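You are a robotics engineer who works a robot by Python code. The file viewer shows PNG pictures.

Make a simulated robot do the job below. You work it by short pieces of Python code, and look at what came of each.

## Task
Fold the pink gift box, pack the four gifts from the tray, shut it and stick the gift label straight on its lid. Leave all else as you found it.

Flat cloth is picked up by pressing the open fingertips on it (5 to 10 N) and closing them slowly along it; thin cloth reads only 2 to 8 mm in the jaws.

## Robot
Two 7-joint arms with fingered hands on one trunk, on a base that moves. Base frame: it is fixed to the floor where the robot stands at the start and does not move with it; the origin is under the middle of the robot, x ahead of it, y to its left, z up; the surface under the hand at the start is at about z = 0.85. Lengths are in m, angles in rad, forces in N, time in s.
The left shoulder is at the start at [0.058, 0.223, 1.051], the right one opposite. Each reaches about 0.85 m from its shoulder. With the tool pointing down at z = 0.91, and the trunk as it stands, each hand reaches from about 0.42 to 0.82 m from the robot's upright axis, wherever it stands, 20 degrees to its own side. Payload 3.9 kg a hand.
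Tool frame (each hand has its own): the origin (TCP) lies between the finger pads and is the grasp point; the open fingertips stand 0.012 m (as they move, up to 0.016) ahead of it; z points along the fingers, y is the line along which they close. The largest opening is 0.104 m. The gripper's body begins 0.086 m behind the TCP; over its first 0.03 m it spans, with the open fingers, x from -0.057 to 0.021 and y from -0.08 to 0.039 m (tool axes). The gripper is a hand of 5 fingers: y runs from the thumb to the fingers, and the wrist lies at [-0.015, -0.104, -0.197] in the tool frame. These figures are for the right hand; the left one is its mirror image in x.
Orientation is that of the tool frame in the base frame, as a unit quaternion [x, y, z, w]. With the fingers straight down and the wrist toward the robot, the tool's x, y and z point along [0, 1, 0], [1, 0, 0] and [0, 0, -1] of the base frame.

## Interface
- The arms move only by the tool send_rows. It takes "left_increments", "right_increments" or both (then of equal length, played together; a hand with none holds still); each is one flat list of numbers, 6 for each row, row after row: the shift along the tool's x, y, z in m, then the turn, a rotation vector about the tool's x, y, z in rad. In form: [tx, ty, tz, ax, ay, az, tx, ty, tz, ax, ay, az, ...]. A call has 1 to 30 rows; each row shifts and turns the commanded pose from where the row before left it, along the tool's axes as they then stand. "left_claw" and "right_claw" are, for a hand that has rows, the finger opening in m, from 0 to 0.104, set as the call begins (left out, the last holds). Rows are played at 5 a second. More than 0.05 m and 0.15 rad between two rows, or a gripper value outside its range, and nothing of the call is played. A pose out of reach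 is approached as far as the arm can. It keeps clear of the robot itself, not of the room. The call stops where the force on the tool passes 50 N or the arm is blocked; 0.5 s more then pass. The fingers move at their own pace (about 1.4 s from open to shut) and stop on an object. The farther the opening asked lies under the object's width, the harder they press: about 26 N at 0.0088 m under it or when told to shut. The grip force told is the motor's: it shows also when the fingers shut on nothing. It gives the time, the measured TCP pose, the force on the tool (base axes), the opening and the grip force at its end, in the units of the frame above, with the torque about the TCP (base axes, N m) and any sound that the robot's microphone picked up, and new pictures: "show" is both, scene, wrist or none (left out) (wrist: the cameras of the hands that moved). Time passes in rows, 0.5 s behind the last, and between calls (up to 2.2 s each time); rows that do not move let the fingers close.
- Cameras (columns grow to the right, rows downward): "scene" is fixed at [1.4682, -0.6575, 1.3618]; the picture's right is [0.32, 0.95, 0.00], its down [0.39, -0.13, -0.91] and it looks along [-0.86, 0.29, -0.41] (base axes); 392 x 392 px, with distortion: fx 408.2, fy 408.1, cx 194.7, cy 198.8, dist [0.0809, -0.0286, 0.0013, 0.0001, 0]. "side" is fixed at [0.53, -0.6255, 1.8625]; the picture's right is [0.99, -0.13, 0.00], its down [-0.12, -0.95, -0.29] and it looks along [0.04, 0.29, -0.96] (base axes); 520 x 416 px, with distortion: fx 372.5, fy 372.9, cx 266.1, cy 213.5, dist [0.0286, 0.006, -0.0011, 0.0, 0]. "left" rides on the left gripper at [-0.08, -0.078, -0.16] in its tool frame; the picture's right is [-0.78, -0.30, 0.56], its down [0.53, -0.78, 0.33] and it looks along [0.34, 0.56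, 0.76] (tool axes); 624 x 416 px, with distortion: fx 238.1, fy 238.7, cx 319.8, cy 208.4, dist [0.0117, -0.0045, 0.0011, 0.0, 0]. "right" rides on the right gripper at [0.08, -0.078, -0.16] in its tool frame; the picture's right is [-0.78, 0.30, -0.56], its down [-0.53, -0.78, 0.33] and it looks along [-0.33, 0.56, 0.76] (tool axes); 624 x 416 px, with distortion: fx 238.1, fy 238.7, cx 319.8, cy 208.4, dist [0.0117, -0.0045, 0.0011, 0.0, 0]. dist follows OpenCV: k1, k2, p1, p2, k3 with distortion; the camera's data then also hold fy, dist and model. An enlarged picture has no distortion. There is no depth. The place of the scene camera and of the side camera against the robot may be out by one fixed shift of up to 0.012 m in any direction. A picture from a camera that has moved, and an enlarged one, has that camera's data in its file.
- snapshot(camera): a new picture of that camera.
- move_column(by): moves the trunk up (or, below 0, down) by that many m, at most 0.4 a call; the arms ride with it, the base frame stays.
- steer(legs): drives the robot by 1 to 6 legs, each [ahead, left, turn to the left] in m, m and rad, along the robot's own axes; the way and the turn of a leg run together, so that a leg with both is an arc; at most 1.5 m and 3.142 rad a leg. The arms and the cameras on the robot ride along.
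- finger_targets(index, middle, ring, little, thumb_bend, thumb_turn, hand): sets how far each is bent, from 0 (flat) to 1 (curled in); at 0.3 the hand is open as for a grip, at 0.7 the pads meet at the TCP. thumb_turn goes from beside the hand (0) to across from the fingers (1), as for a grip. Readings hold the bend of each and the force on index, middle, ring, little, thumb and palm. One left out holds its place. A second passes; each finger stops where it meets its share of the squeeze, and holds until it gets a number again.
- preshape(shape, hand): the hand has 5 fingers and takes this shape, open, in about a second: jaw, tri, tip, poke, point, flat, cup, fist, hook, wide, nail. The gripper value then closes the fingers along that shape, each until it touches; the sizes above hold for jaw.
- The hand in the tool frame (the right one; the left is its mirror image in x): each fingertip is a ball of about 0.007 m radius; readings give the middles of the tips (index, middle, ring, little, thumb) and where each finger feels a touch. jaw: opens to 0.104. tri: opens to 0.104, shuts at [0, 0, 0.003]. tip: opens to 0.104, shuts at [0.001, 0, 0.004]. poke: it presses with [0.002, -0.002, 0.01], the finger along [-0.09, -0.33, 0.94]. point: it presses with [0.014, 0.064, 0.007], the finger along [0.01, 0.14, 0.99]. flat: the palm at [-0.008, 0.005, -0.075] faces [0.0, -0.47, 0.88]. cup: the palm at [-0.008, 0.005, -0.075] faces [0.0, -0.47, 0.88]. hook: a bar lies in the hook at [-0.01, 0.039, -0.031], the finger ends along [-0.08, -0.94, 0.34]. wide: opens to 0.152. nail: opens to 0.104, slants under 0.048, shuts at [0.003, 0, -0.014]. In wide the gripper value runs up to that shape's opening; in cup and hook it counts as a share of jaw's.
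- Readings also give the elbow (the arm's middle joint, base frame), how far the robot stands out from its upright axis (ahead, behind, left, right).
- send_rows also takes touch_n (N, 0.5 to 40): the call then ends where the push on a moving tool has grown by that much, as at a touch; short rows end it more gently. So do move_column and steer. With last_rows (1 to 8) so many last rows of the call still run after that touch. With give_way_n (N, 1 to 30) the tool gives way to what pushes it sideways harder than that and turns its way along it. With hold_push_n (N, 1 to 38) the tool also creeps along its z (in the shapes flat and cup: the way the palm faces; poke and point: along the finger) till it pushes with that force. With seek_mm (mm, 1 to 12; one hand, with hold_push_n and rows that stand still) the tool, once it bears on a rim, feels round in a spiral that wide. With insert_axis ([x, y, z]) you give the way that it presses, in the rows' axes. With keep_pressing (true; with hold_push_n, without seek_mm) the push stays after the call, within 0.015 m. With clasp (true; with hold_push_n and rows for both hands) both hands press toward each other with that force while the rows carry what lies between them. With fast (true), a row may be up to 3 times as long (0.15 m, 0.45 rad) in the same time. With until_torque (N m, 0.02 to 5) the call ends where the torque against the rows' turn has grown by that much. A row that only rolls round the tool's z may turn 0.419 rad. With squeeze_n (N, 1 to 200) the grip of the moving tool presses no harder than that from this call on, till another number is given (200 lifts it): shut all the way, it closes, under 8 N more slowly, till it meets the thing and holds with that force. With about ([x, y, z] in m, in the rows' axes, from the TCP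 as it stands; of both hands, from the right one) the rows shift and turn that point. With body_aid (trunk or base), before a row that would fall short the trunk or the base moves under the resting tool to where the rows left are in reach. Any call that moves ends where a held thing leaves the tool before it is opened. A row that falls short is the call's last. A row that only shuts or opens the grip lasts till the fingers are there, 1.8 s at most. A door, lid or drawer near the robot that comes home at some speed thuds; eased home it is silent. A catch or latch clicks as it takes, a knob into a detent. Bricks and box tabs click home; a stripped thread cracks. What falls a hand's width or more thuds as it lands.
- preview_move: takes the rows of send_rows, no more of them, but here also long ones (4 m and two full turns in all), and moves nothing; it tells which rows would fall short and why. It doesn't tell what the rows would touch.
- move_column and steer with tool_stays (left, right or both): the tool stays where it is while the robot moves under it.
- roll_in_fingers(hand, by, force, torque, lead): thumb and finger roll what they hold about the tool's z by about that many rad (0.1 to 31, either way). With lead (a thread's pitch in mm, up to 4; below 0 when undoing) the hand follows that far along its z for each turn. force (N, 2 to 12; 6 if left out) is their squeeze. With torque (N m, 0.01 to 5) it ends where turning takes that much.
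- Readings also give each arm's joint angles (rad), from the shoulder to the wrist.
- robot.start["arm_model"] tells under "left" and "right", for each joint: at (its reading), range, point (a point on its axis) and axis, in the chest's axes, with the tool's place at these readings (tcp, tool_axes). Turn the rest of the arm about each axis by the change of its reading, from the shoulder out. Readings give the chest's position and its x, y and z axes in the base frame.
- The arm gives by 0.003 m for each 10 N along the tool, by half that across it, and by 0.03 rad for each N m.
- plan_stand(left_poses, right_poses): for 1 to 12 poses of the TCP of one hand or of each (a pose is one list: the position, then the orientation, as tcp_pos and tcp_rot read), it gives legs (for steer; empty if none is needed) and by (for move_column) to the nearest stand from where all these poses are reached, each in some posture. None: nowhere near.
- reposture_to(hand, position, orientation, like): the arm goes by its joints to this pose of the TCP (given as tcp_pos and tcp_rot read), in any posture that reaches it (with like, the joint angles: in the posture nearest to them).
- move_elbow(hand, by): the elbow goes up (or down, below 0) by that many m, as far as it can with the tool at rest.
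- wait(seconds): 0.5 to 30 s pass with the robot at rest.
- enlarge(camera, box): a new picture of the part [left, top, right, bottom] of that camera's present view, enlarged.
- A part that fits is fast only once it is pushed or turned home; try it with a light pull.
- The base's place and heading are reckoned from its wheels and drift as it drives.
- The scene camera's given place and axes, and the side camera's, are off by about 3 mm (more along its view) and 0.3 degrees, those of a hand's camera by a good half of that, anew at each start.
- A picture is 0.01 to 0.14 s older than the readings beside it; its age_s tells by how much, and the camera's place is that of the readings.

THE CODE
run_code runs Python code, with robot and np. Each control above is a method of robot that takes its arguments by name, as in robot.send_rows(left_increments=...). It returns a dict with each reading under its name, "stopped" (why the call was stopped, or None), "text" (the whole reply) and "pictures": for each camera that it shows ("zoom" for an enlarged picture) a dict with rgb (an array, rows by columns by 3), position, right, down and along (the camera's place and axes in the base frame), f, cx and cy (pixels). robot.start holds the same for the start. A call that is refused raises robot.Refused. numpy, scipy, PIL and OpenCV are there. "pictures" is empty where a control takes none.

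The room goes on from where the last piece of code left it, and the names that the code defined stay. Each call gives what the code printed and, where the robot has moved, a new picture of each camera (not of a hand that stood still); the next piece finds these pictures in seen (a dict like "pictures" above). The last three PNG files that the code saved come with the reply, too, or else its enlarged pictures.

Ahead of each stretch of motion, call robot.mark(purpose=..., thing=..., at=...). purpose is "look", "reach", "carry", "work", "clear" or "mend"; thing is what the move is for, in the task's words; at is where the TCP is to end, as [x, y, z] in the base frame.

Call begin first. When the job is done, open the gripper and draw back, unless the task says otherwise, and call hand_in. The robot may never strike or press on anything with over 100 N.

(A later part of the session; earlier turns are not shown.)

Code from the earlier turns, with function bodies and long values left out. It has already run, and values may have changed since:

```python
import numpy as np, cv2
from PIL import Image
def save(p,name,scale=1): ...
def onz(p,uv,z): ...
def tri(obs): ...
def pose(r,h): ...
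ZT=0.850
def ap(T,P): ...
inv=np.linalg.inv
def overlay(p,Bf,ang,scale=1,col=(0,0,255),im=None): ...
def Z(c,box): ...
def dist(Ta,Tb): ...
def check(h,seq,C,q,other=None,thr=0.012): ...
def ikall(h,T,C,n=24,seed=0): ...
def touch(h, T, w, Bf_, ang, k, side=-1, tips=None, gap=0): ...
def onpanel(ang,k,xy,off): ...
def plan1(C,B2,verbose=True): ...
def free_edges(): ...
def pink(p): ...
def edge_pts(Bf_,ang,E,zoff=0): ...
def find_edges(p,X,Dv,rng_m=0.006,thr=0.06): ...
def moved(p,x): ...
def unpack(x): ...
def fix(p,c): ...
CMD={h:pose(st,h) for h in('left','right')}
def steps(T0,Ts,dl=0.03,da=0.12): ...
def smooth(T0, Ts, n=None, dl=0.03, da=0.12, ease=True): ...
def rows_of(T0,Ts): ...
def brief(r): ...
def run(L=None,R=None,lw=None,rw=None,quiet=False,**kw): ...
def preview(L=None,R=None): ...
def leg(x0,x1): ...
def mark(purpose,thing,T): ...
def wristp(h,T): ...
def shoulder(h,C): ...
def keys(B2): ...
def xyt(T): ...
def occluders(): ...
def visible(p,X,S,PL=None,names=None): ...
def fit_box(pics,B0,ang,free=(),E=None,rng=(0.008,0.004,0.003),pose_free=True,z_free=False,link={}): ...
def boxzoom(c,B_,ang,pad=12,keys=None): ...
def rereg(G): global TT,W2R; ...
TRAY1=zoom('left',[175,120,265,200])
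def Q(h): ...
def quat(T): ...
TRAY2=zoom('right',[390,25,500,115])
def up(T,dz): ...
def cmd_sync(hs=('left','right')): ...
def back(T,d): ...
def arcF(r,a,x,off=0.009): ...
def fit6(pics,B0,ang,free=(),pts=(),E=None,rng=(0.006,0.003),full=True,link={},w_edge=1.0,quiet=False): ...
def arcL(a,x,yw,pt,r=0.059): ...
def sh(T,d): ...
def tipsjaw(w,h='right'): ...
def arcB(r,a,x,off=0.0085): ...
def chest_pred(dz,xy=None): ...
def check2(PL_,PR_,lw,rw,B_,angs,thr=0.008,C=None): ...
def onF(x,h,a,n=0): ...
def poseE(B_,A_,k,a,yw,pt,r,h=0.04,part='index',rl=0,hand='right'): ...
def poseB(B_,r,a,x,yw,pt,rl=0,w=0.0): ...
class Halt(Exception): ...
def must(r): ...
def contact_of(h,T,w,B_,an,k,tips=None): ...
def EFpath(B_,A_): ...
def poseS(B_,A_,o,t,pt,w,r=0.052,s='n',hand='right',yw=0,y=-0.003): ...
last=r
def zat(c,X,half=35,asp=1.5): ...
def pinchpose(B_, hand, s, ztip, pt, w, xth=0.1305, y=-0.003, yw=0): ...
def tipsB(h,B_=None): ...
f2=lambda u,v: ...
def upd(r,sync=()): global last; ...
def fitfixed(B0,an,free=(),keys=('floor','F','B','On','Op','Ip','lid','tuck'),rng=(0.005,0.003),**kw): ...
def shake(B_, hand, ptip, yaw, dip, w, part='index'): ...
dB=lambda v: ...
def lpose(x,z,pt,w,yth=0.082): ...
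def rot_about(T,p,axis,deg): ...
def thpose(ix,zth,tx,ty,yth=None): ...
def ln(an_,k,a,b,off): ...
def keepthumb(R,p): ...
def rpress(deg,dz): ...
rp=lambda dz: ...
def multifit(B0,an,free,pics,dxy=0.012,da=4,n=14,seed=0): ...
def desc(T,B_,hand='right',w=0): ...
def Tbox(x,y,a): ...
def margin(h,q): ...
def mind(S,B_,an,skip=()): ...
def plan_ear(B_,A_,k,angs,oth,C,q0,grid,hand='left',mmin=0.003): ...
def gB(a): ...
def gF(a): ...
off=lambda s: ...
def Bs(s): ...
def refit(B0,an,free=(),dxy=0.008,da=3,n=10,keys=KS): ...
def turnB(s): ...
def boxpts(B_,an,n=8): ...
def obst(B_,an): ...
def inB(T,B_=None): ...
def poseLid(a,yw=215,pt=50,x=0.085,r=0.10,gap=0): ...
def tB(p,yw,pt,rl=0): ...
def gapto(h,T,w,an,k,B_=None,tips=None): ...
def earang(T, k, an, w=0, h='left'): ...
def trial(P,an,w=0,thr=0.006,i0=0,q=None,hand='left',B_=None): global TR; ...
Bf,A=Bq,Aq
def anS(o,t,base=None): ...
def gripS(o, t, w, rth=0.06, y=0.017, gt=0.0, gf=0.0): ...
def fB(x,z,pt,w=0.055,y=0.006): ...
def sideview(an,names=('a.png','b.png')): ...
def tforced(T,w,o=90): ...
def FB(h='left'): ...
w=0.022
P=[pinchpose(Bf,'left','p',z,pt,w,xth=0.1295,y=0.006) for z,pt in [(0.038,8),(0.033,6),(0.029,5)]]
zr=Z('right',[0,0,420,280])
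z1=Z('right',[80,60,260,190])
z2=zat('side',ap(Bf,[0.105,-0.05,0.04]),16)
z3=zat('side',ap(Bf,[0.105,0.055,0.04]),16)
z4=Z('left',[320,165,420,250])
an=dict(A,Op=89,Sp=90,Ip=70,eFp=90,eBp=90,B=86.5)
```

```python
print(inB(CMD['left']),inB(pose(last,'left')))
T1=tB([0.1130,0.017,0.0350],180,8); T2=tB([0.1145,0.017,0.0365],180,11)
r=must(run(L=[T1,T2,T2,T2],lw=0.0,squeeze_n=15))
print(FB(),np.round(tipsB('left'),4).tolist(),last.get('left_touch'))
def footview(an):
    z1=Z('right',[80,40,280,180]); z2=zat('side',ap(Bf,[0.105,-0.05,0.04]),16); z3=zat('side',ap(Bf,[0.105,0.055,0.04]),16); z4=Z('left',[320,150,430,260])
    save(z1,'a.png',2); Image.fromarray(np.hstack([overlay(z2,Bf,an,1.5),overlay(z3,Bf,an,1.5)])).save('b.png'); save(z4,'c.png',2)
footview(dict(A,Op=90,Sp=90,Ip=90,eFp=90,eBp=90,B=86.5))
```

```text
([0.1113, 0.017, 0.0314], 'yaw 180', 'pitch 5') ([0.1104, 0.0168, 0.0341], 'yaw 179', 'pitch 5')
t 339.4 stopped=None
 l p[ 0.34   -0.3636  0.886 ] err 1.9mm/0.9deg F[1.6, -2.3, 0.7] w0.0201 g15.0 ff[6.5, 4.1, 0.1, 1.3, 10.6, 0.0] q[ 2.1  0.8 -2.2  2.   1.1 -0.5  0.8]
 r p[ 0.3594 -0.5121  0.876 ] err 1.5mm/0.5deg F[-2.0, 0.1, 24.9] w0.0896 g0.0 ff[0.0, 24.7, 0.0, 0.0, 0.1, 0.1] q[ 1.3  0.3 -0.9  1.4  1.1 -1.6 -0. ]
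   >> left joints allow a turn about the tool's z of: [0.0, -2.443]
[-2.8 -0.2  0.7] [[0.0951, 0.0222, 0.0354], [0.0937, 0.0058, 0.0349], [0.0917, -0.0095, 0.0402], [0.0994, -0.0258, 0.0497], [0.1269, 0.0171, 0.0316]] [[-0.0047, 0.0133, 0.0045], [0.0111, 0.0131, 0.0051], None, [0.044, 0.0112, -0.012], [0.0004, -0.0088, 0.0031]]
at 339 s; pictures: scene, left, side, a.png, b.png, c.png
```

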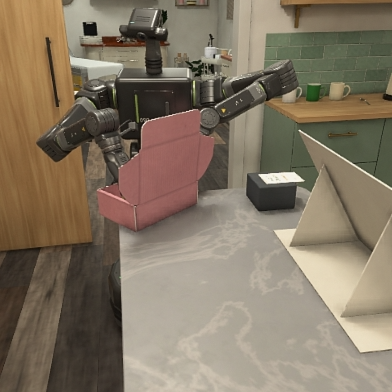

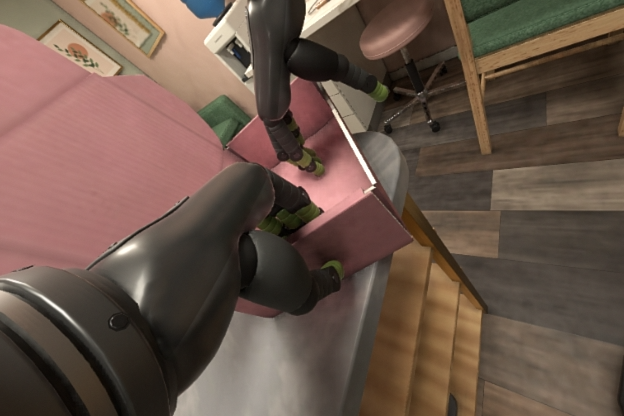

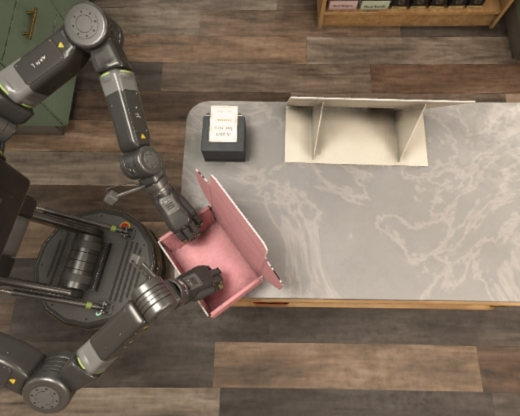

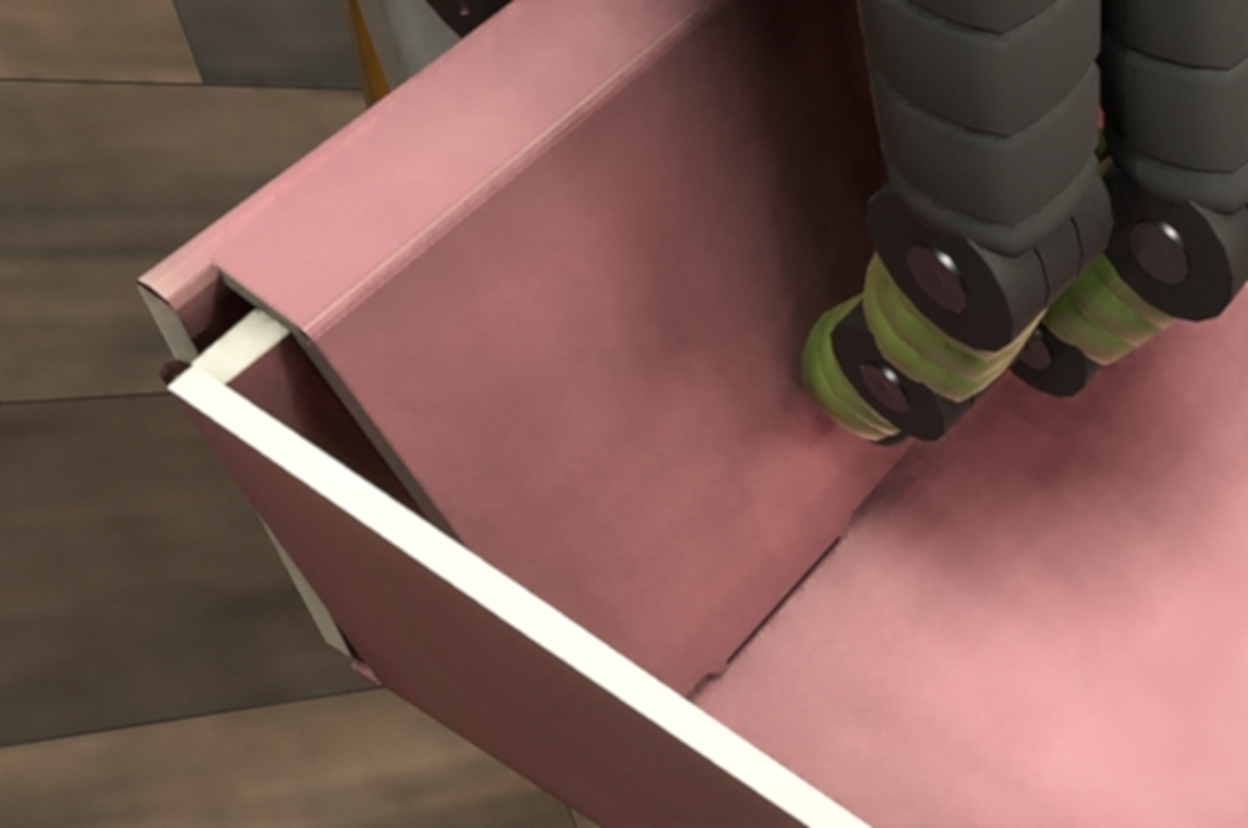

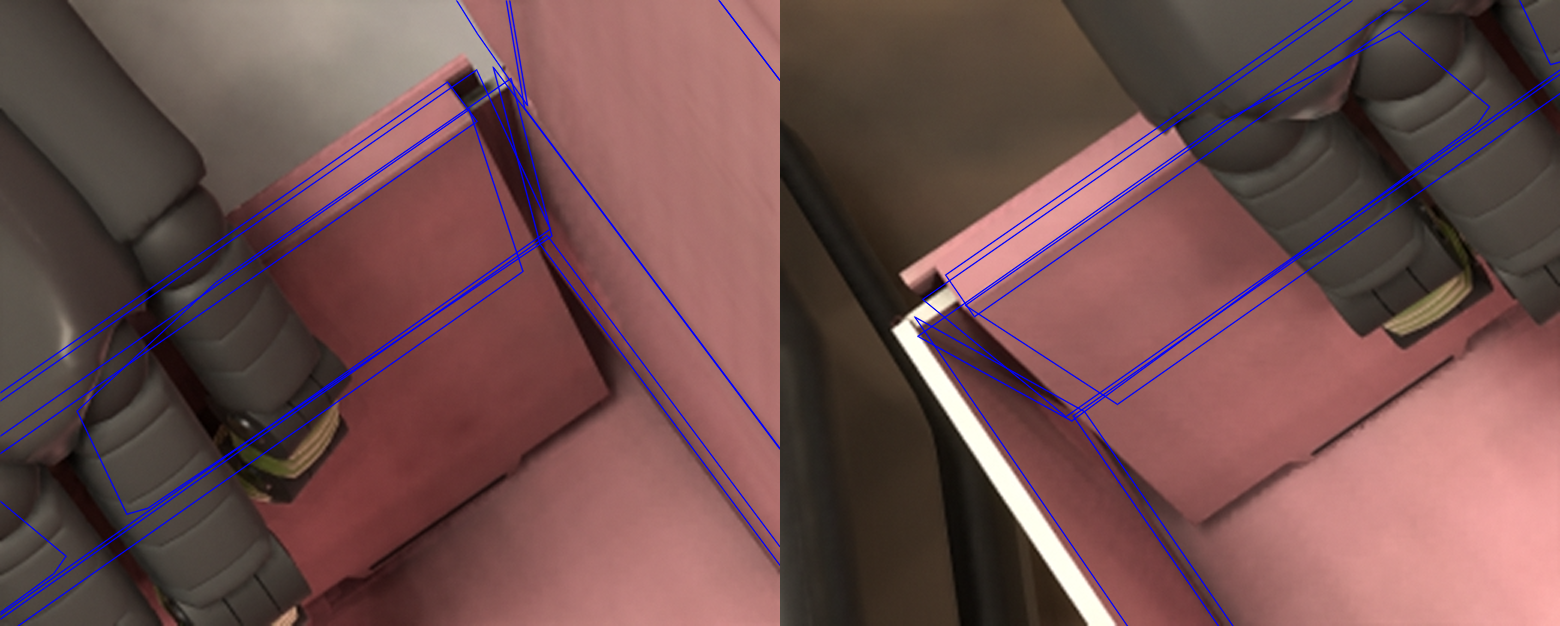

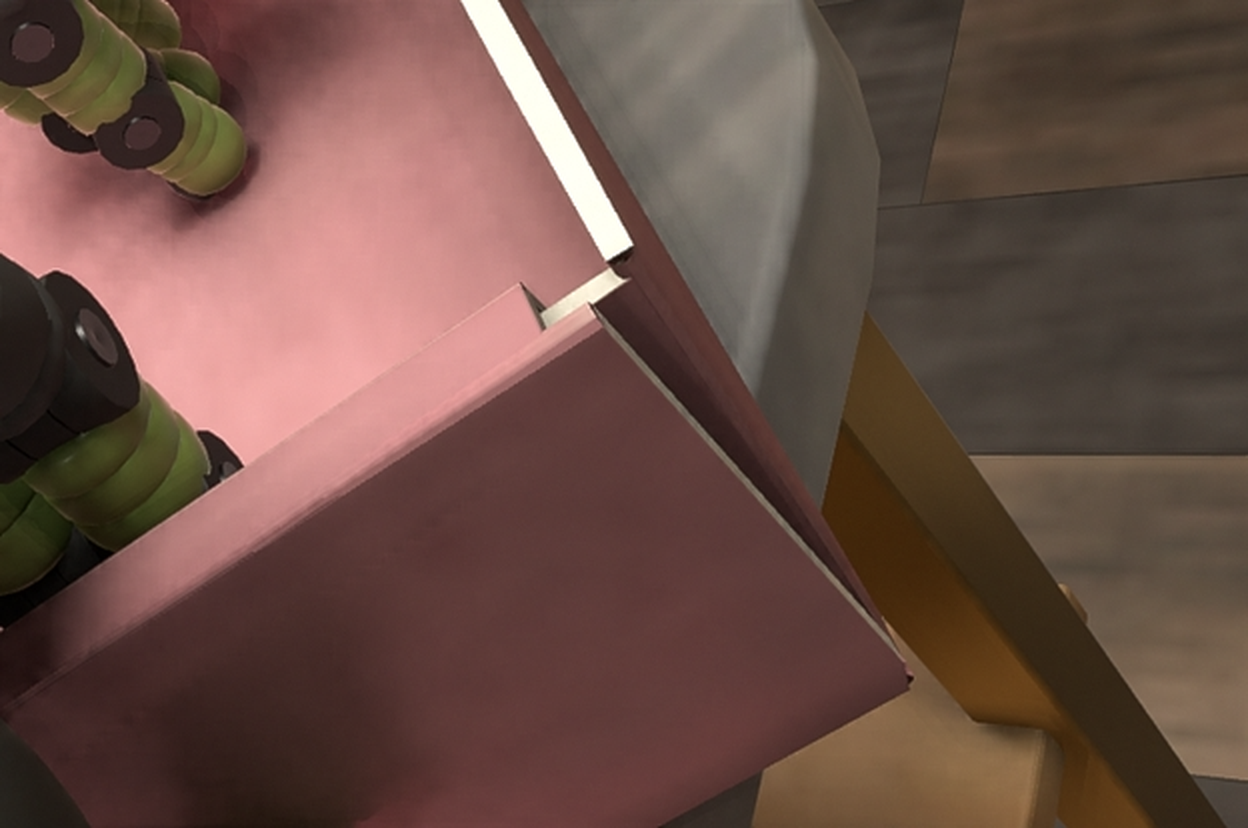

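```python
zr=Z('right',[95,70,155,110]); zl=Z('left',[355,168,391,200]); zt=Z('right',[170,100,245,160])
save(zr,'a.png',2); save(zl,'b.png',2); save(zt,'c.png',2)
print(ap(inv(Bf),zr['position']),ap(inv(Bf),zl['position']))
```

```text
[0.05376919 0.11715107 0.19750325] [0.218681   0.09451713 0.17730325]
at 339 s; pictures: a.png, b.png, c.png
```

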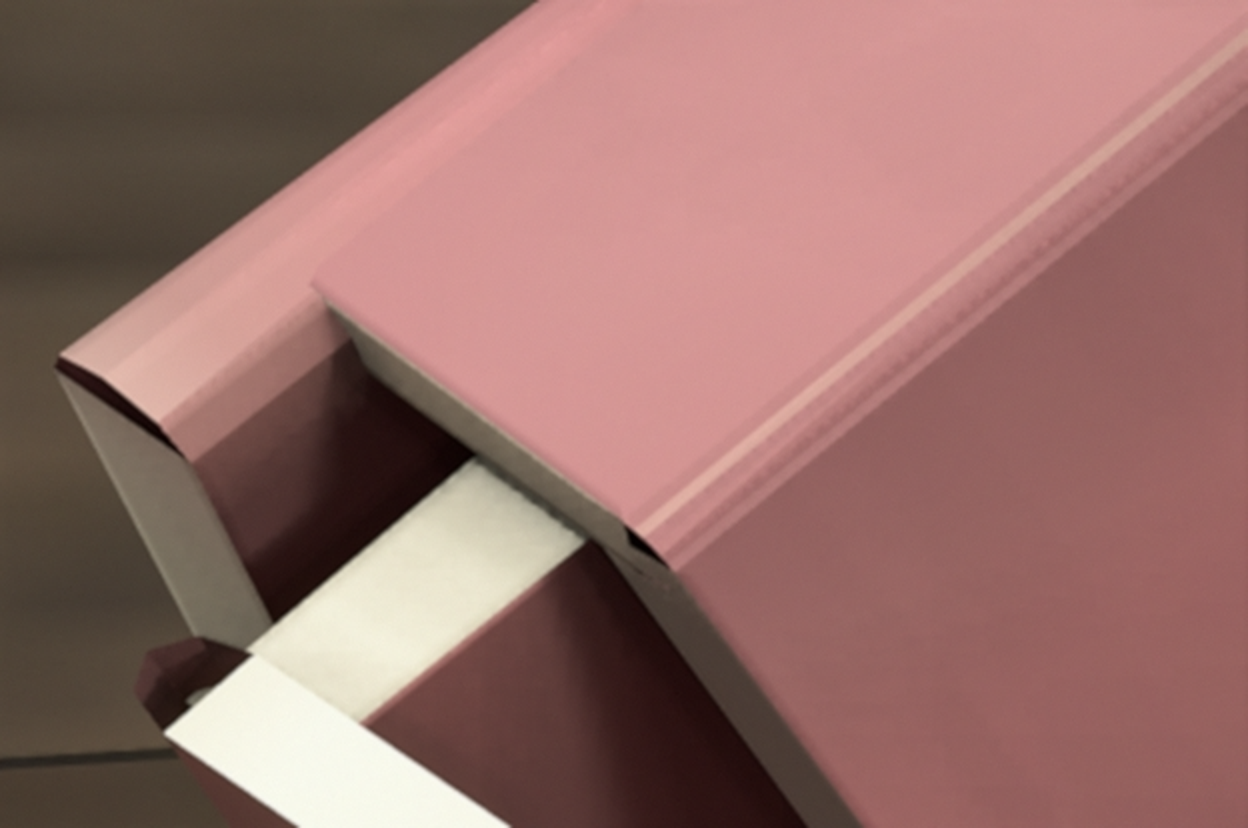

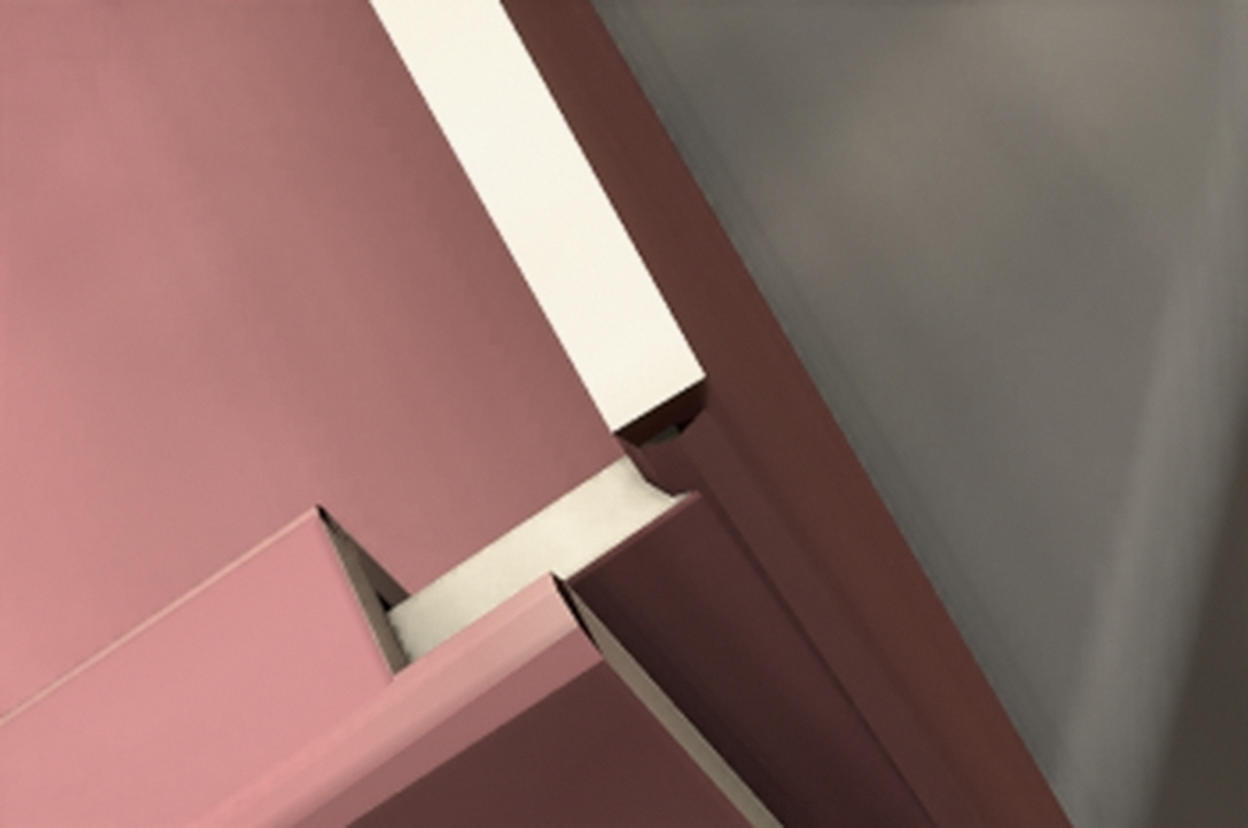

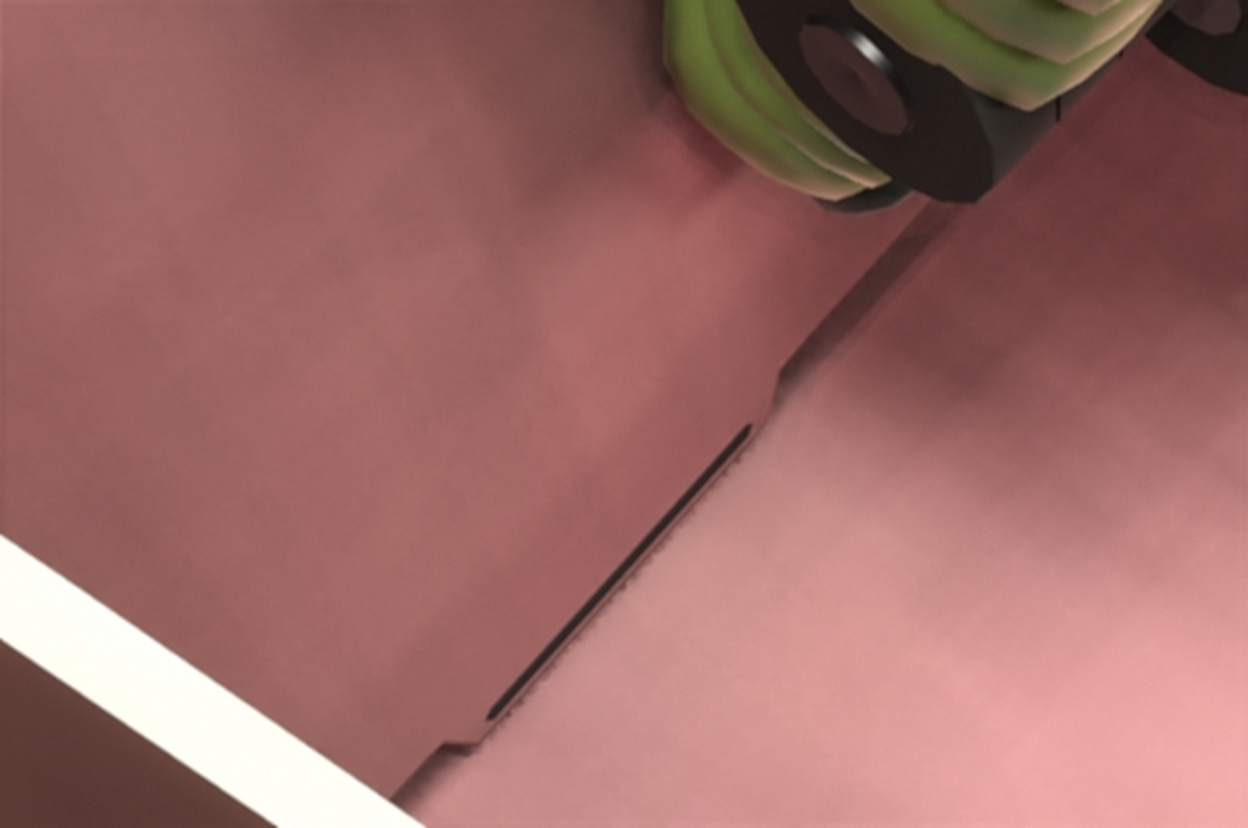

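```python
pts={'wall out':((165,735),(705,376)),'wall in':((250,655),(612,433)),'root':((625,525),(320,507)),'strip0':((315,285),(395,678)),'Op in':((190,458),(567,583)),'Op out':((57,372),(605,658))}
for k,(a,b) in pts.items():
    X,e=tri([(zr,f2(*a)),(zl,f2(*b))]); print(k,(ap(inv(Bf),X)*1000).round(1),e)
# tab corners and wall edge on the floor plane
for k,a in {'tab1':(480,742),'tab2':(772,410),'edge1':(440,745),'edge2':(780,372)}.items():
    print(k,[(ap(inv(Bf),onz(zt,f2(*a),ZT+z)[0])*1000).round(1).tolist() for z in(0.003,0.006)])
```

```text
wall out [114.5  82.1  70.9] [0.0007 0.0007]
wall in [114.5  79.7  71.1] [0.0006 0.0006]
root [111.8  72.9  71.9] [0.0006 0.0006]
strip0 [118.2  72.7  72.2] [0.0007 0.0007]
Op in [117.8  77.   71.2] [0.0007 0.0007]
Op out [120.3  77.   71.1] [0.0007 0.0007]
tab1 [[87.1, 52.6, 3.0], [86.5, 53.6, 6.0]]
tab2 [[87.1, 25.9, 3.0], [86.6, 27.3, 6.0]]
edge1 [[88.4, 54.0, 3.0], [87.9, 55.0, 6.0]]
edge2 [[88.1, 23.6, 3.0], [87.6, 25.0, 6.0]]
at 339 s; pictures: none, as the robot has not moved
```

```python
T1=tB([0.1150,0.017,0.0385],180,13); T2=tB([0.1155,0.017,0.0400],180,15)
r=must(run(L=[T1,T2,T2,T2],lw=0.0,squeeze_n=26))
print(FB(),np.round(tipsB('left'),4).tolist(),last.get('left_touch'))
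print([l for l in r['text'].split('\n') if 'sound' in l or 'heard' in l or 'click' in l])
footview(dict(A,Op=90,Sp=90,Ip=90,eFp=90,eBp=90,B=86.5))
```

```text
t 340.6 stopped=None
 l p[ 0.3399 -0.3612  0.8868] err 3.5mm/0.6deg F[-1.2, 3.9, -1.1] w0.0103 g26.6 ff[9.9, 5.6, 0.0, 1.5, 20.6, 0.1] q[ 2.1  0.8 -2.1  2.   0.9 -0.5  0.9]
 r p[ 0.3595 -0.5118  0.8764] err 1.9mm/0.6deg F[-2.7, -2.4, 23.8] w0.0899 g0.1 ff[0.0, 24.4, 0.0, 0.1, 0.0, 0.0] q[ 1.3  0.3 -0.9  1.4  1.1 -1.6 -0. ]
   >> left joints allow a turn about the tool's z of: [0.175, -2.443]
[ 4.  -0.9 -1.1] [[0.1066, 0.023, 0.0356], [0.106, 0.005, 0.0368], [0.1031, -0.0113, 0.041], [0.105, -0.0265, 0.0513], [0.1245, 0.0153, 0.0335]] [[-0.0074, 0.0042, 0.0019], [0.0105, 0.0051, 0.0008], None, [0.0421, 0.0091, -0.0141], [0.0006, -0.0057, 0.0028]]
[]
at 341 s; pictures: scene, left, side, a.png, b.png, c.png
```

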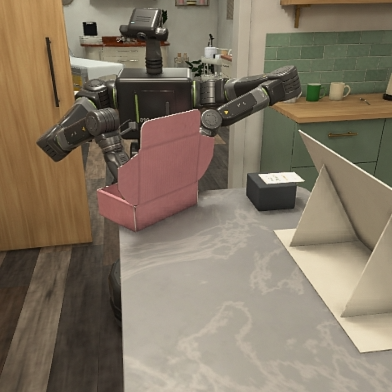

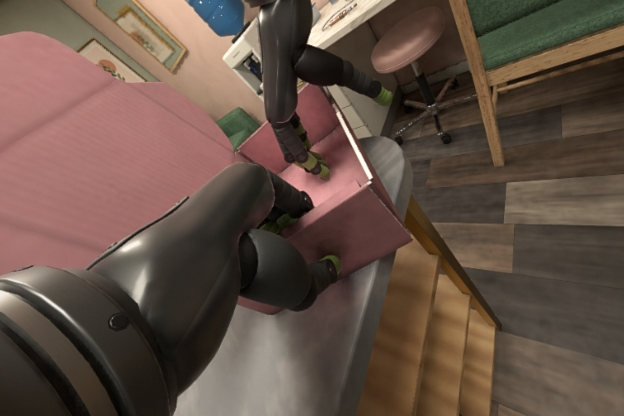

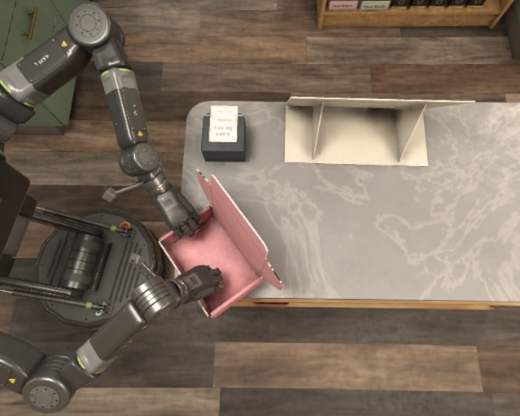

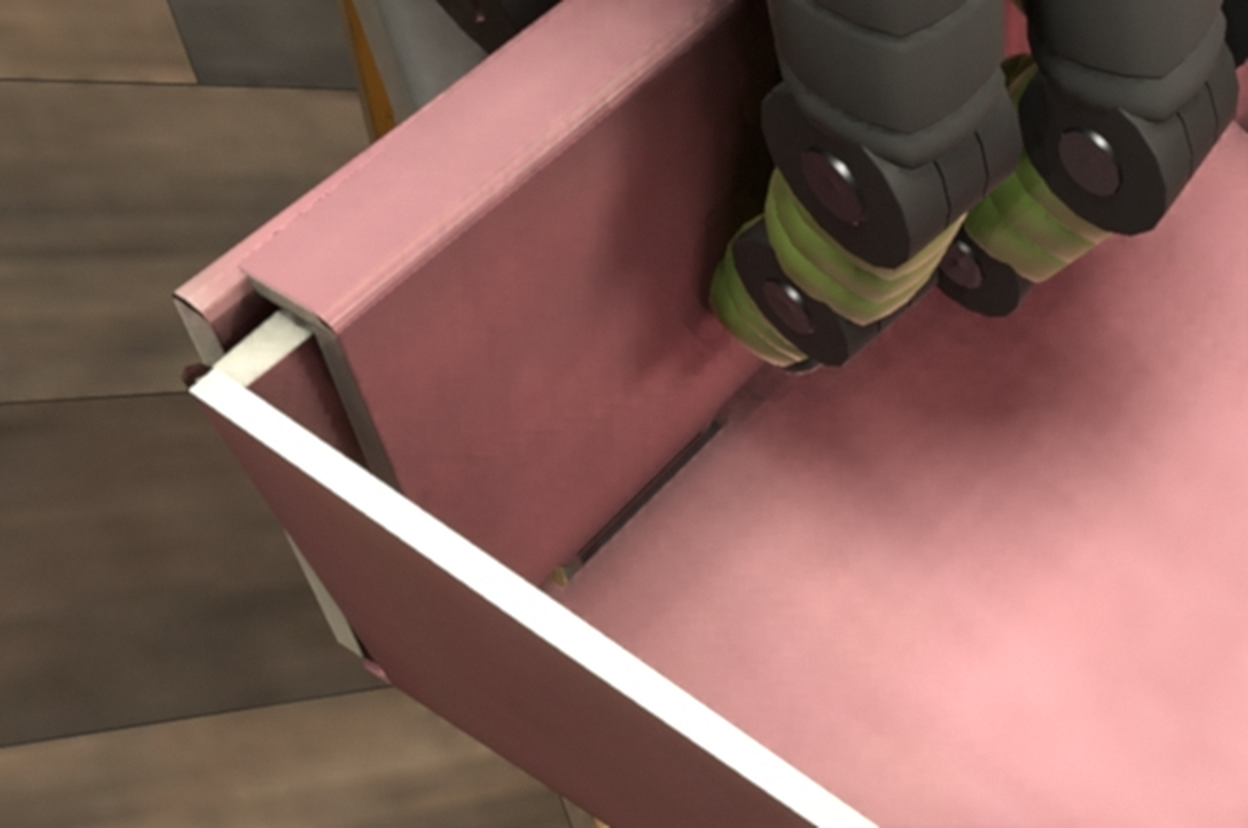

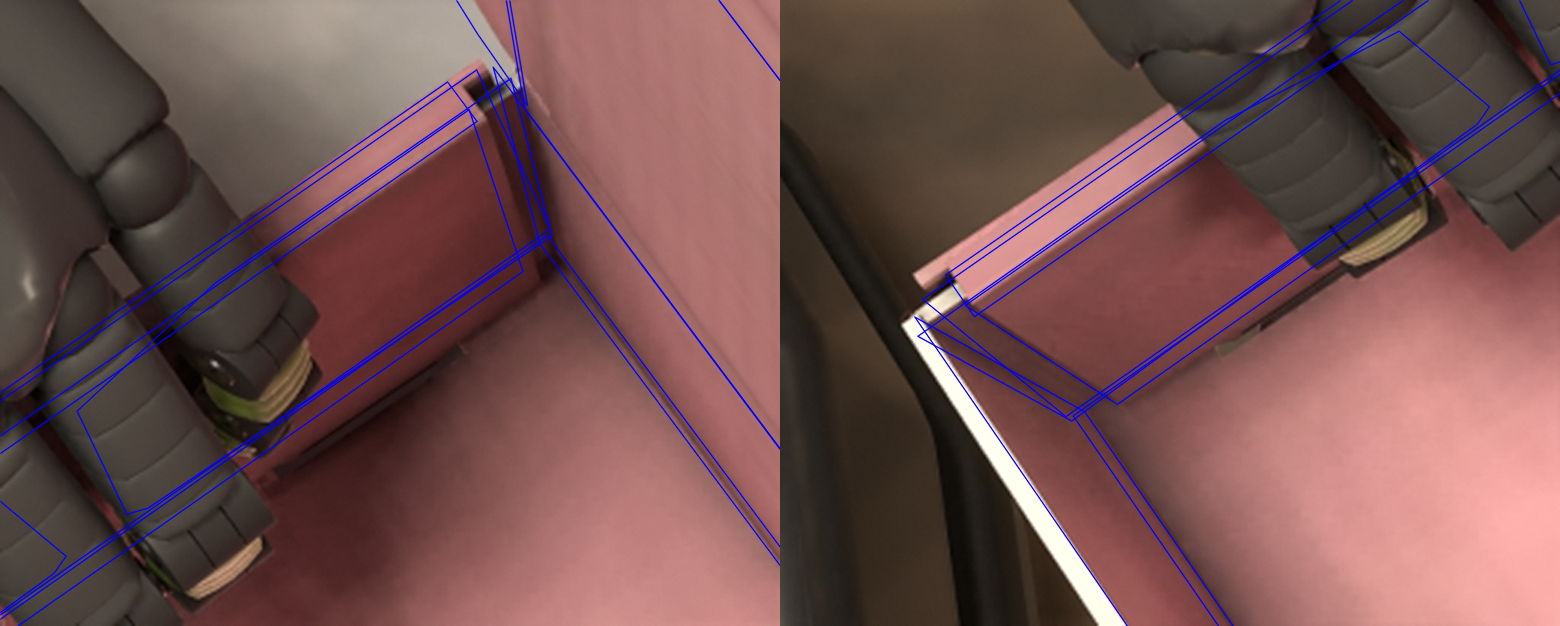

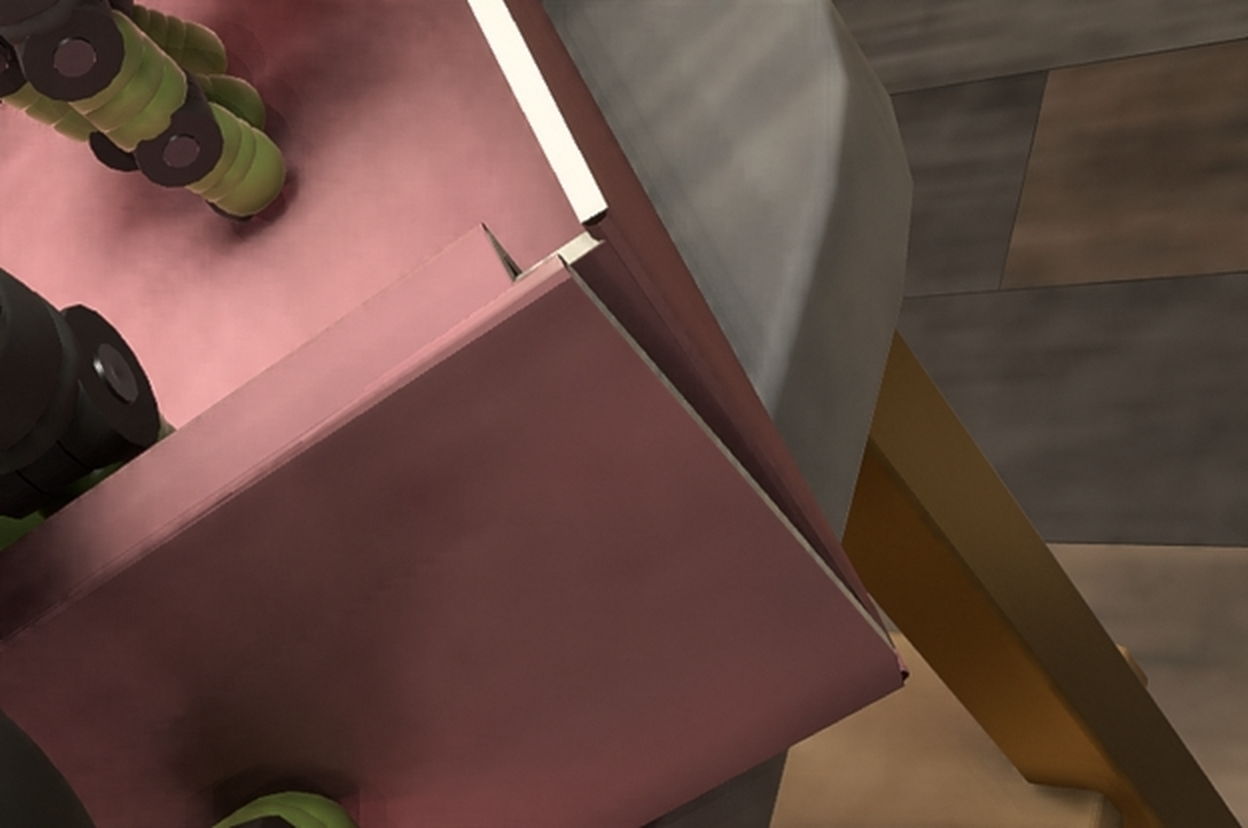

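```python
mark('work','pink gift box (press the tabs into the slots)',tB([0.1135,0.017,0.026],180,3))
P=[tB([0.1145,0.017,0.0355],180,11),tB([0.114,0.017,0.030],180,7),tB([0.1135,0.017,0.025],180,3)]
r=run(L=P+[P[-1]]*2,touch_n=25)
print(FB(),np.round(tipsB('left'),4).tolist(),last.get('left_touch'))
def heard(r): 
    s=[l for l in r['text'].split('\n') if any(k in l for k in('sound','heard','click','thud','crack'))]; print('HEARD',s); return s
heard(r)
footview(dict(A,Op=90,Sp=90,Ip=90,eFp=90,eBp=90,B=86.5))
```

```text
t 342.1 stopped=None
 l p[ 0.3408 -0.3615  0.8841] err 9.3mm/0.8deg F[-2.7, 10.9, 17.5] w0.0093 g26.0 ff[11.7, 5.5, 0.2, 0.0, 27.8, 0.0] q[ 2.2  0.7 -2.2  1.9  1.4 -0.5  0.7]
 r p[ 0.3578 -0.5118  0.8742] err 2.5mm/1.0deg F[-0.1, -2.6, 21.3] w0.0896 g0.1 ff[0.0, 22.3, 0.1, 0.0, 0.0, 0.0] q[ 1.3  0.3 -0.9  1.4  1.1 -1.6 -0. ]
   >> left joints allow a turn about the tool's z of: [0.0, -2.967]
   >> heard: click, click
[10.8 -3.1 17.5] [[0.107, 0.0216, 0.0332], [0.1063, 0.0049, 0.0334], [0.1044, -0.0118, 0.037], [0.1026, -0.0268, 0.0477], [0.1245, 0.0152, 0.0308]] [[-0.0065, 0.0036, 0.0024], [0.0096, 0.0028, 0.0018], None, None, [0.0002, -0.0053, 0.0023]]
HEARD ['heard: click, click']
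at 342 s; pictures: scene, left, side, a.png, b.png, c.png
```

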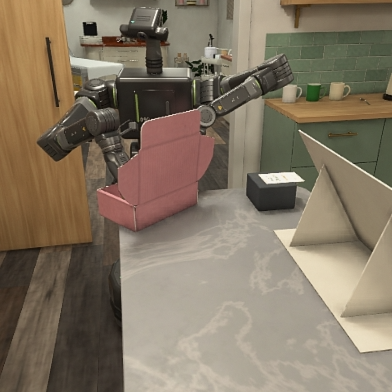

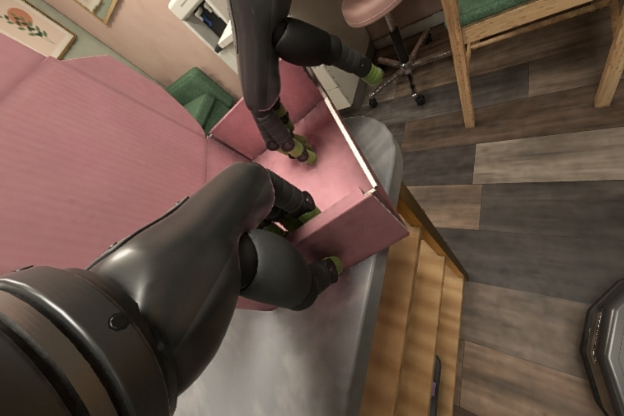

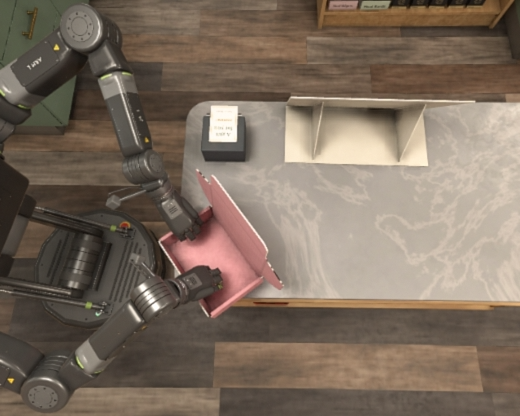

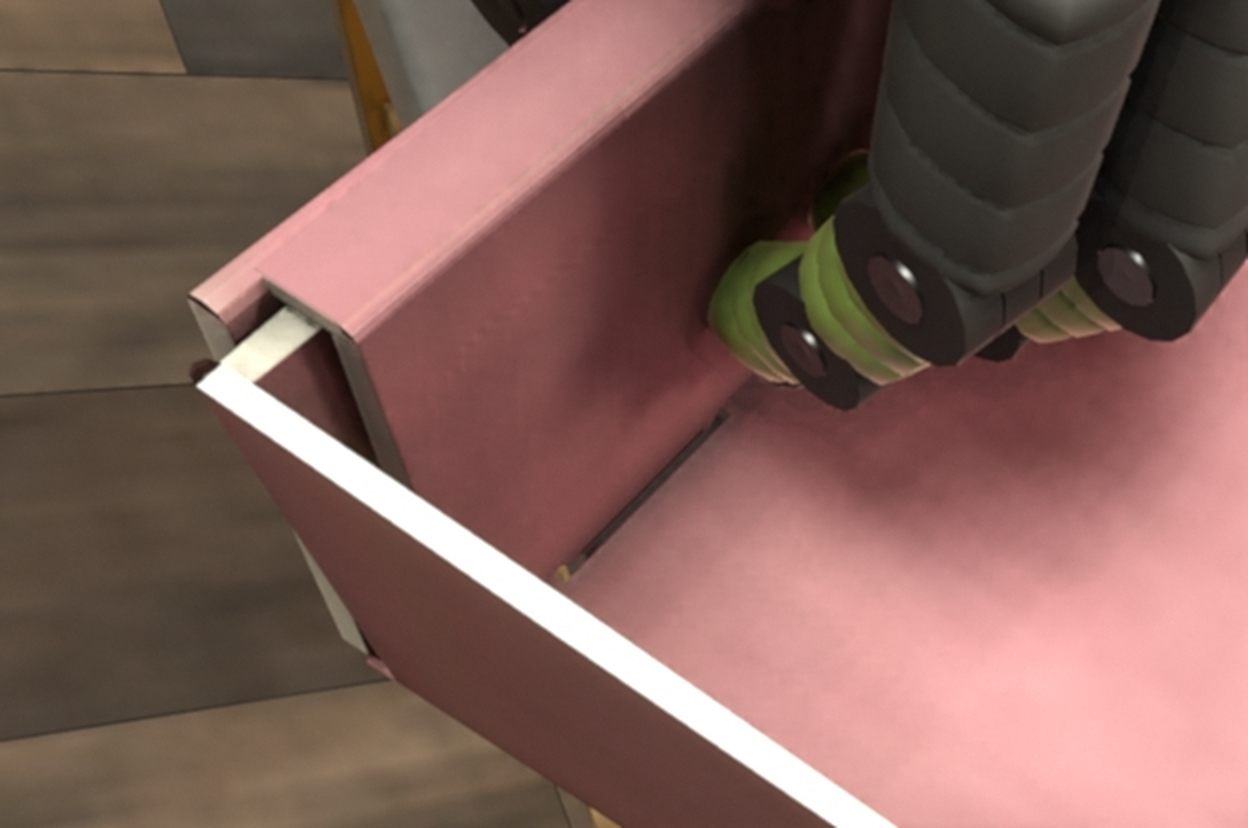

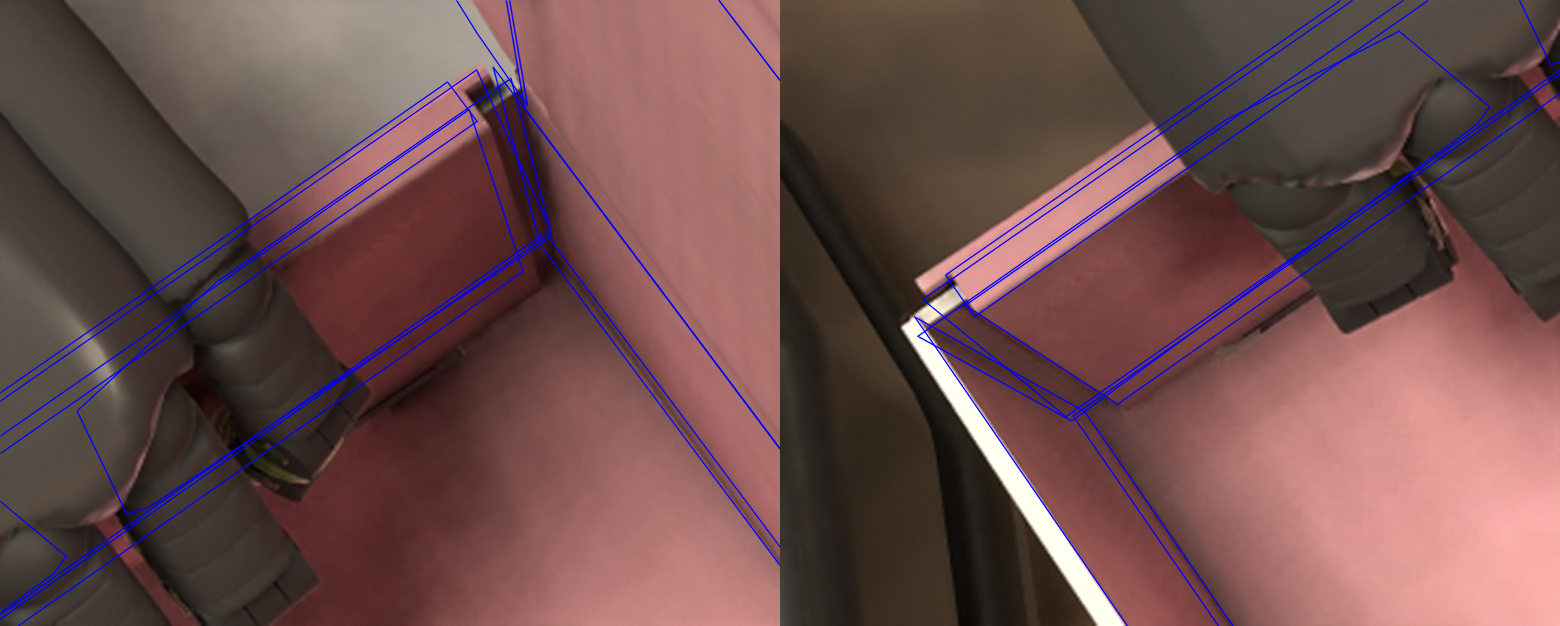

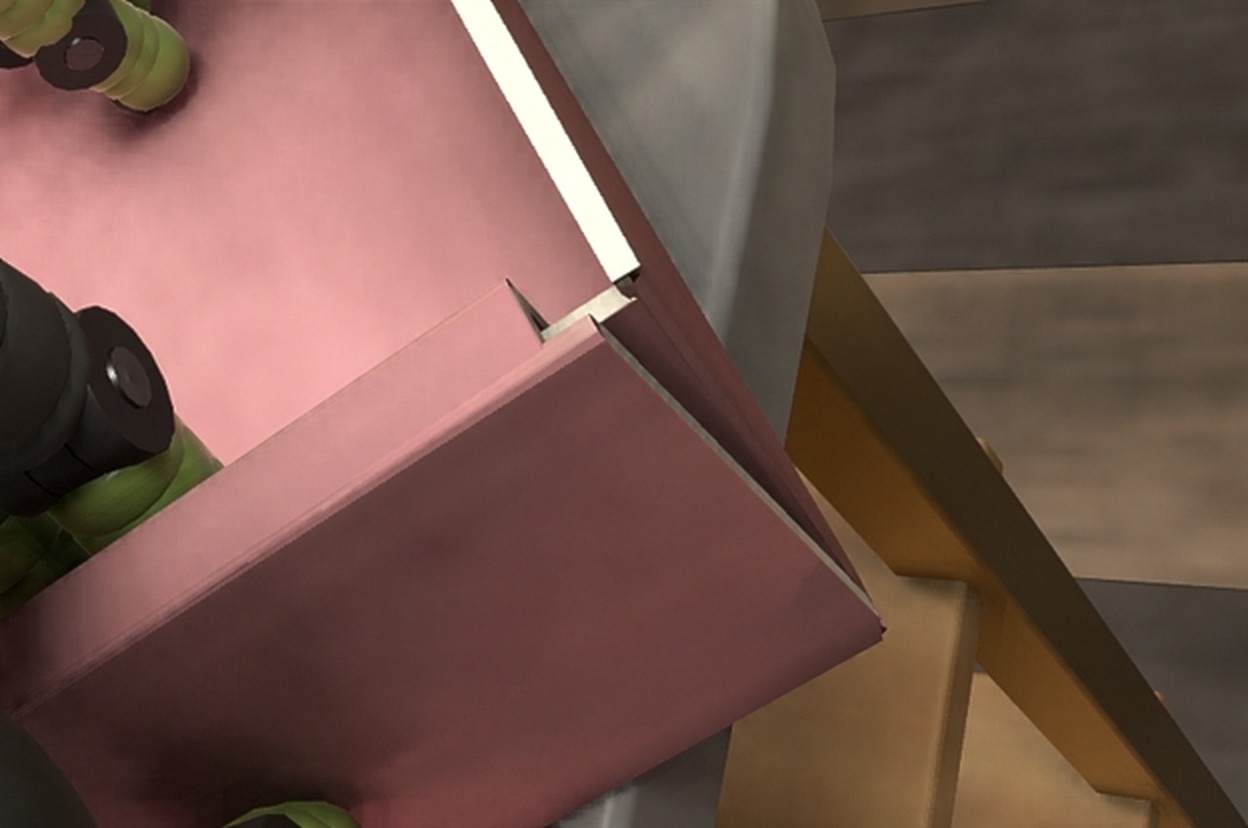

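```python
A.update(Op=90,Sp=90,Ip=90,eFp=90,eBp=90,B=86.5,F=86.5)
KS=('floor','F','B','On','Op','lid','tuck')
zl=Z('left',[0,0,624,416]); zr=Z('right',[0,0,624,416])
pics=[boxzoom('side',Bf,A,keys=KS,pad=8),boxzoom('scene',Bf,A,keys=KS,pad=8)]
Bq,Aq=fit6([zl,zr]+pics,Bf,A,free=('F','B','lid','tuck','fp','fn'),full=False,rng=(0.006,0.003))
print((inv(Bf)@Bq)[:3,3].round(4), np.rad2deg(xyt(inv(Bf)@Bq)[2]))
Image.fromarray(overlay(pics[0],Bq,Aq,2)).save('a.png'); Image.fromarray(overlay(pics[1],Bq,Aq,2)).save('b.png')
t1=TRAY1['rgb'] if isinstance(TRAY1,dict) else TRAY1; t2=TRAY2['rgb'] if isinstance(TRAY2,dict) else TRAY2
print(t1.shape,t2.shape)
Image.fromarray(np.hstack([cv2.resize(t1,(624,416)),cv2.resize(t2,(624,416))])).save('c.png')
```

```text
fit [ 0.4121 -0.4526  0.85  ] zyx [119.  -0.   0.] {'F': 84.8, 'B': 89.3, 'lid': -7.0, 'tuck': 3.5, 'fp': -0.9, 'fn': -1.6} n [33, 20, 74, 57] med 0.66 pts 
[-0.0003 -0.0015 -0.    ] -0.8011727372534309
(414, 624, 3) (414, 624, 3)
at 342 s; pictures: a.png, b.png, c.png
```

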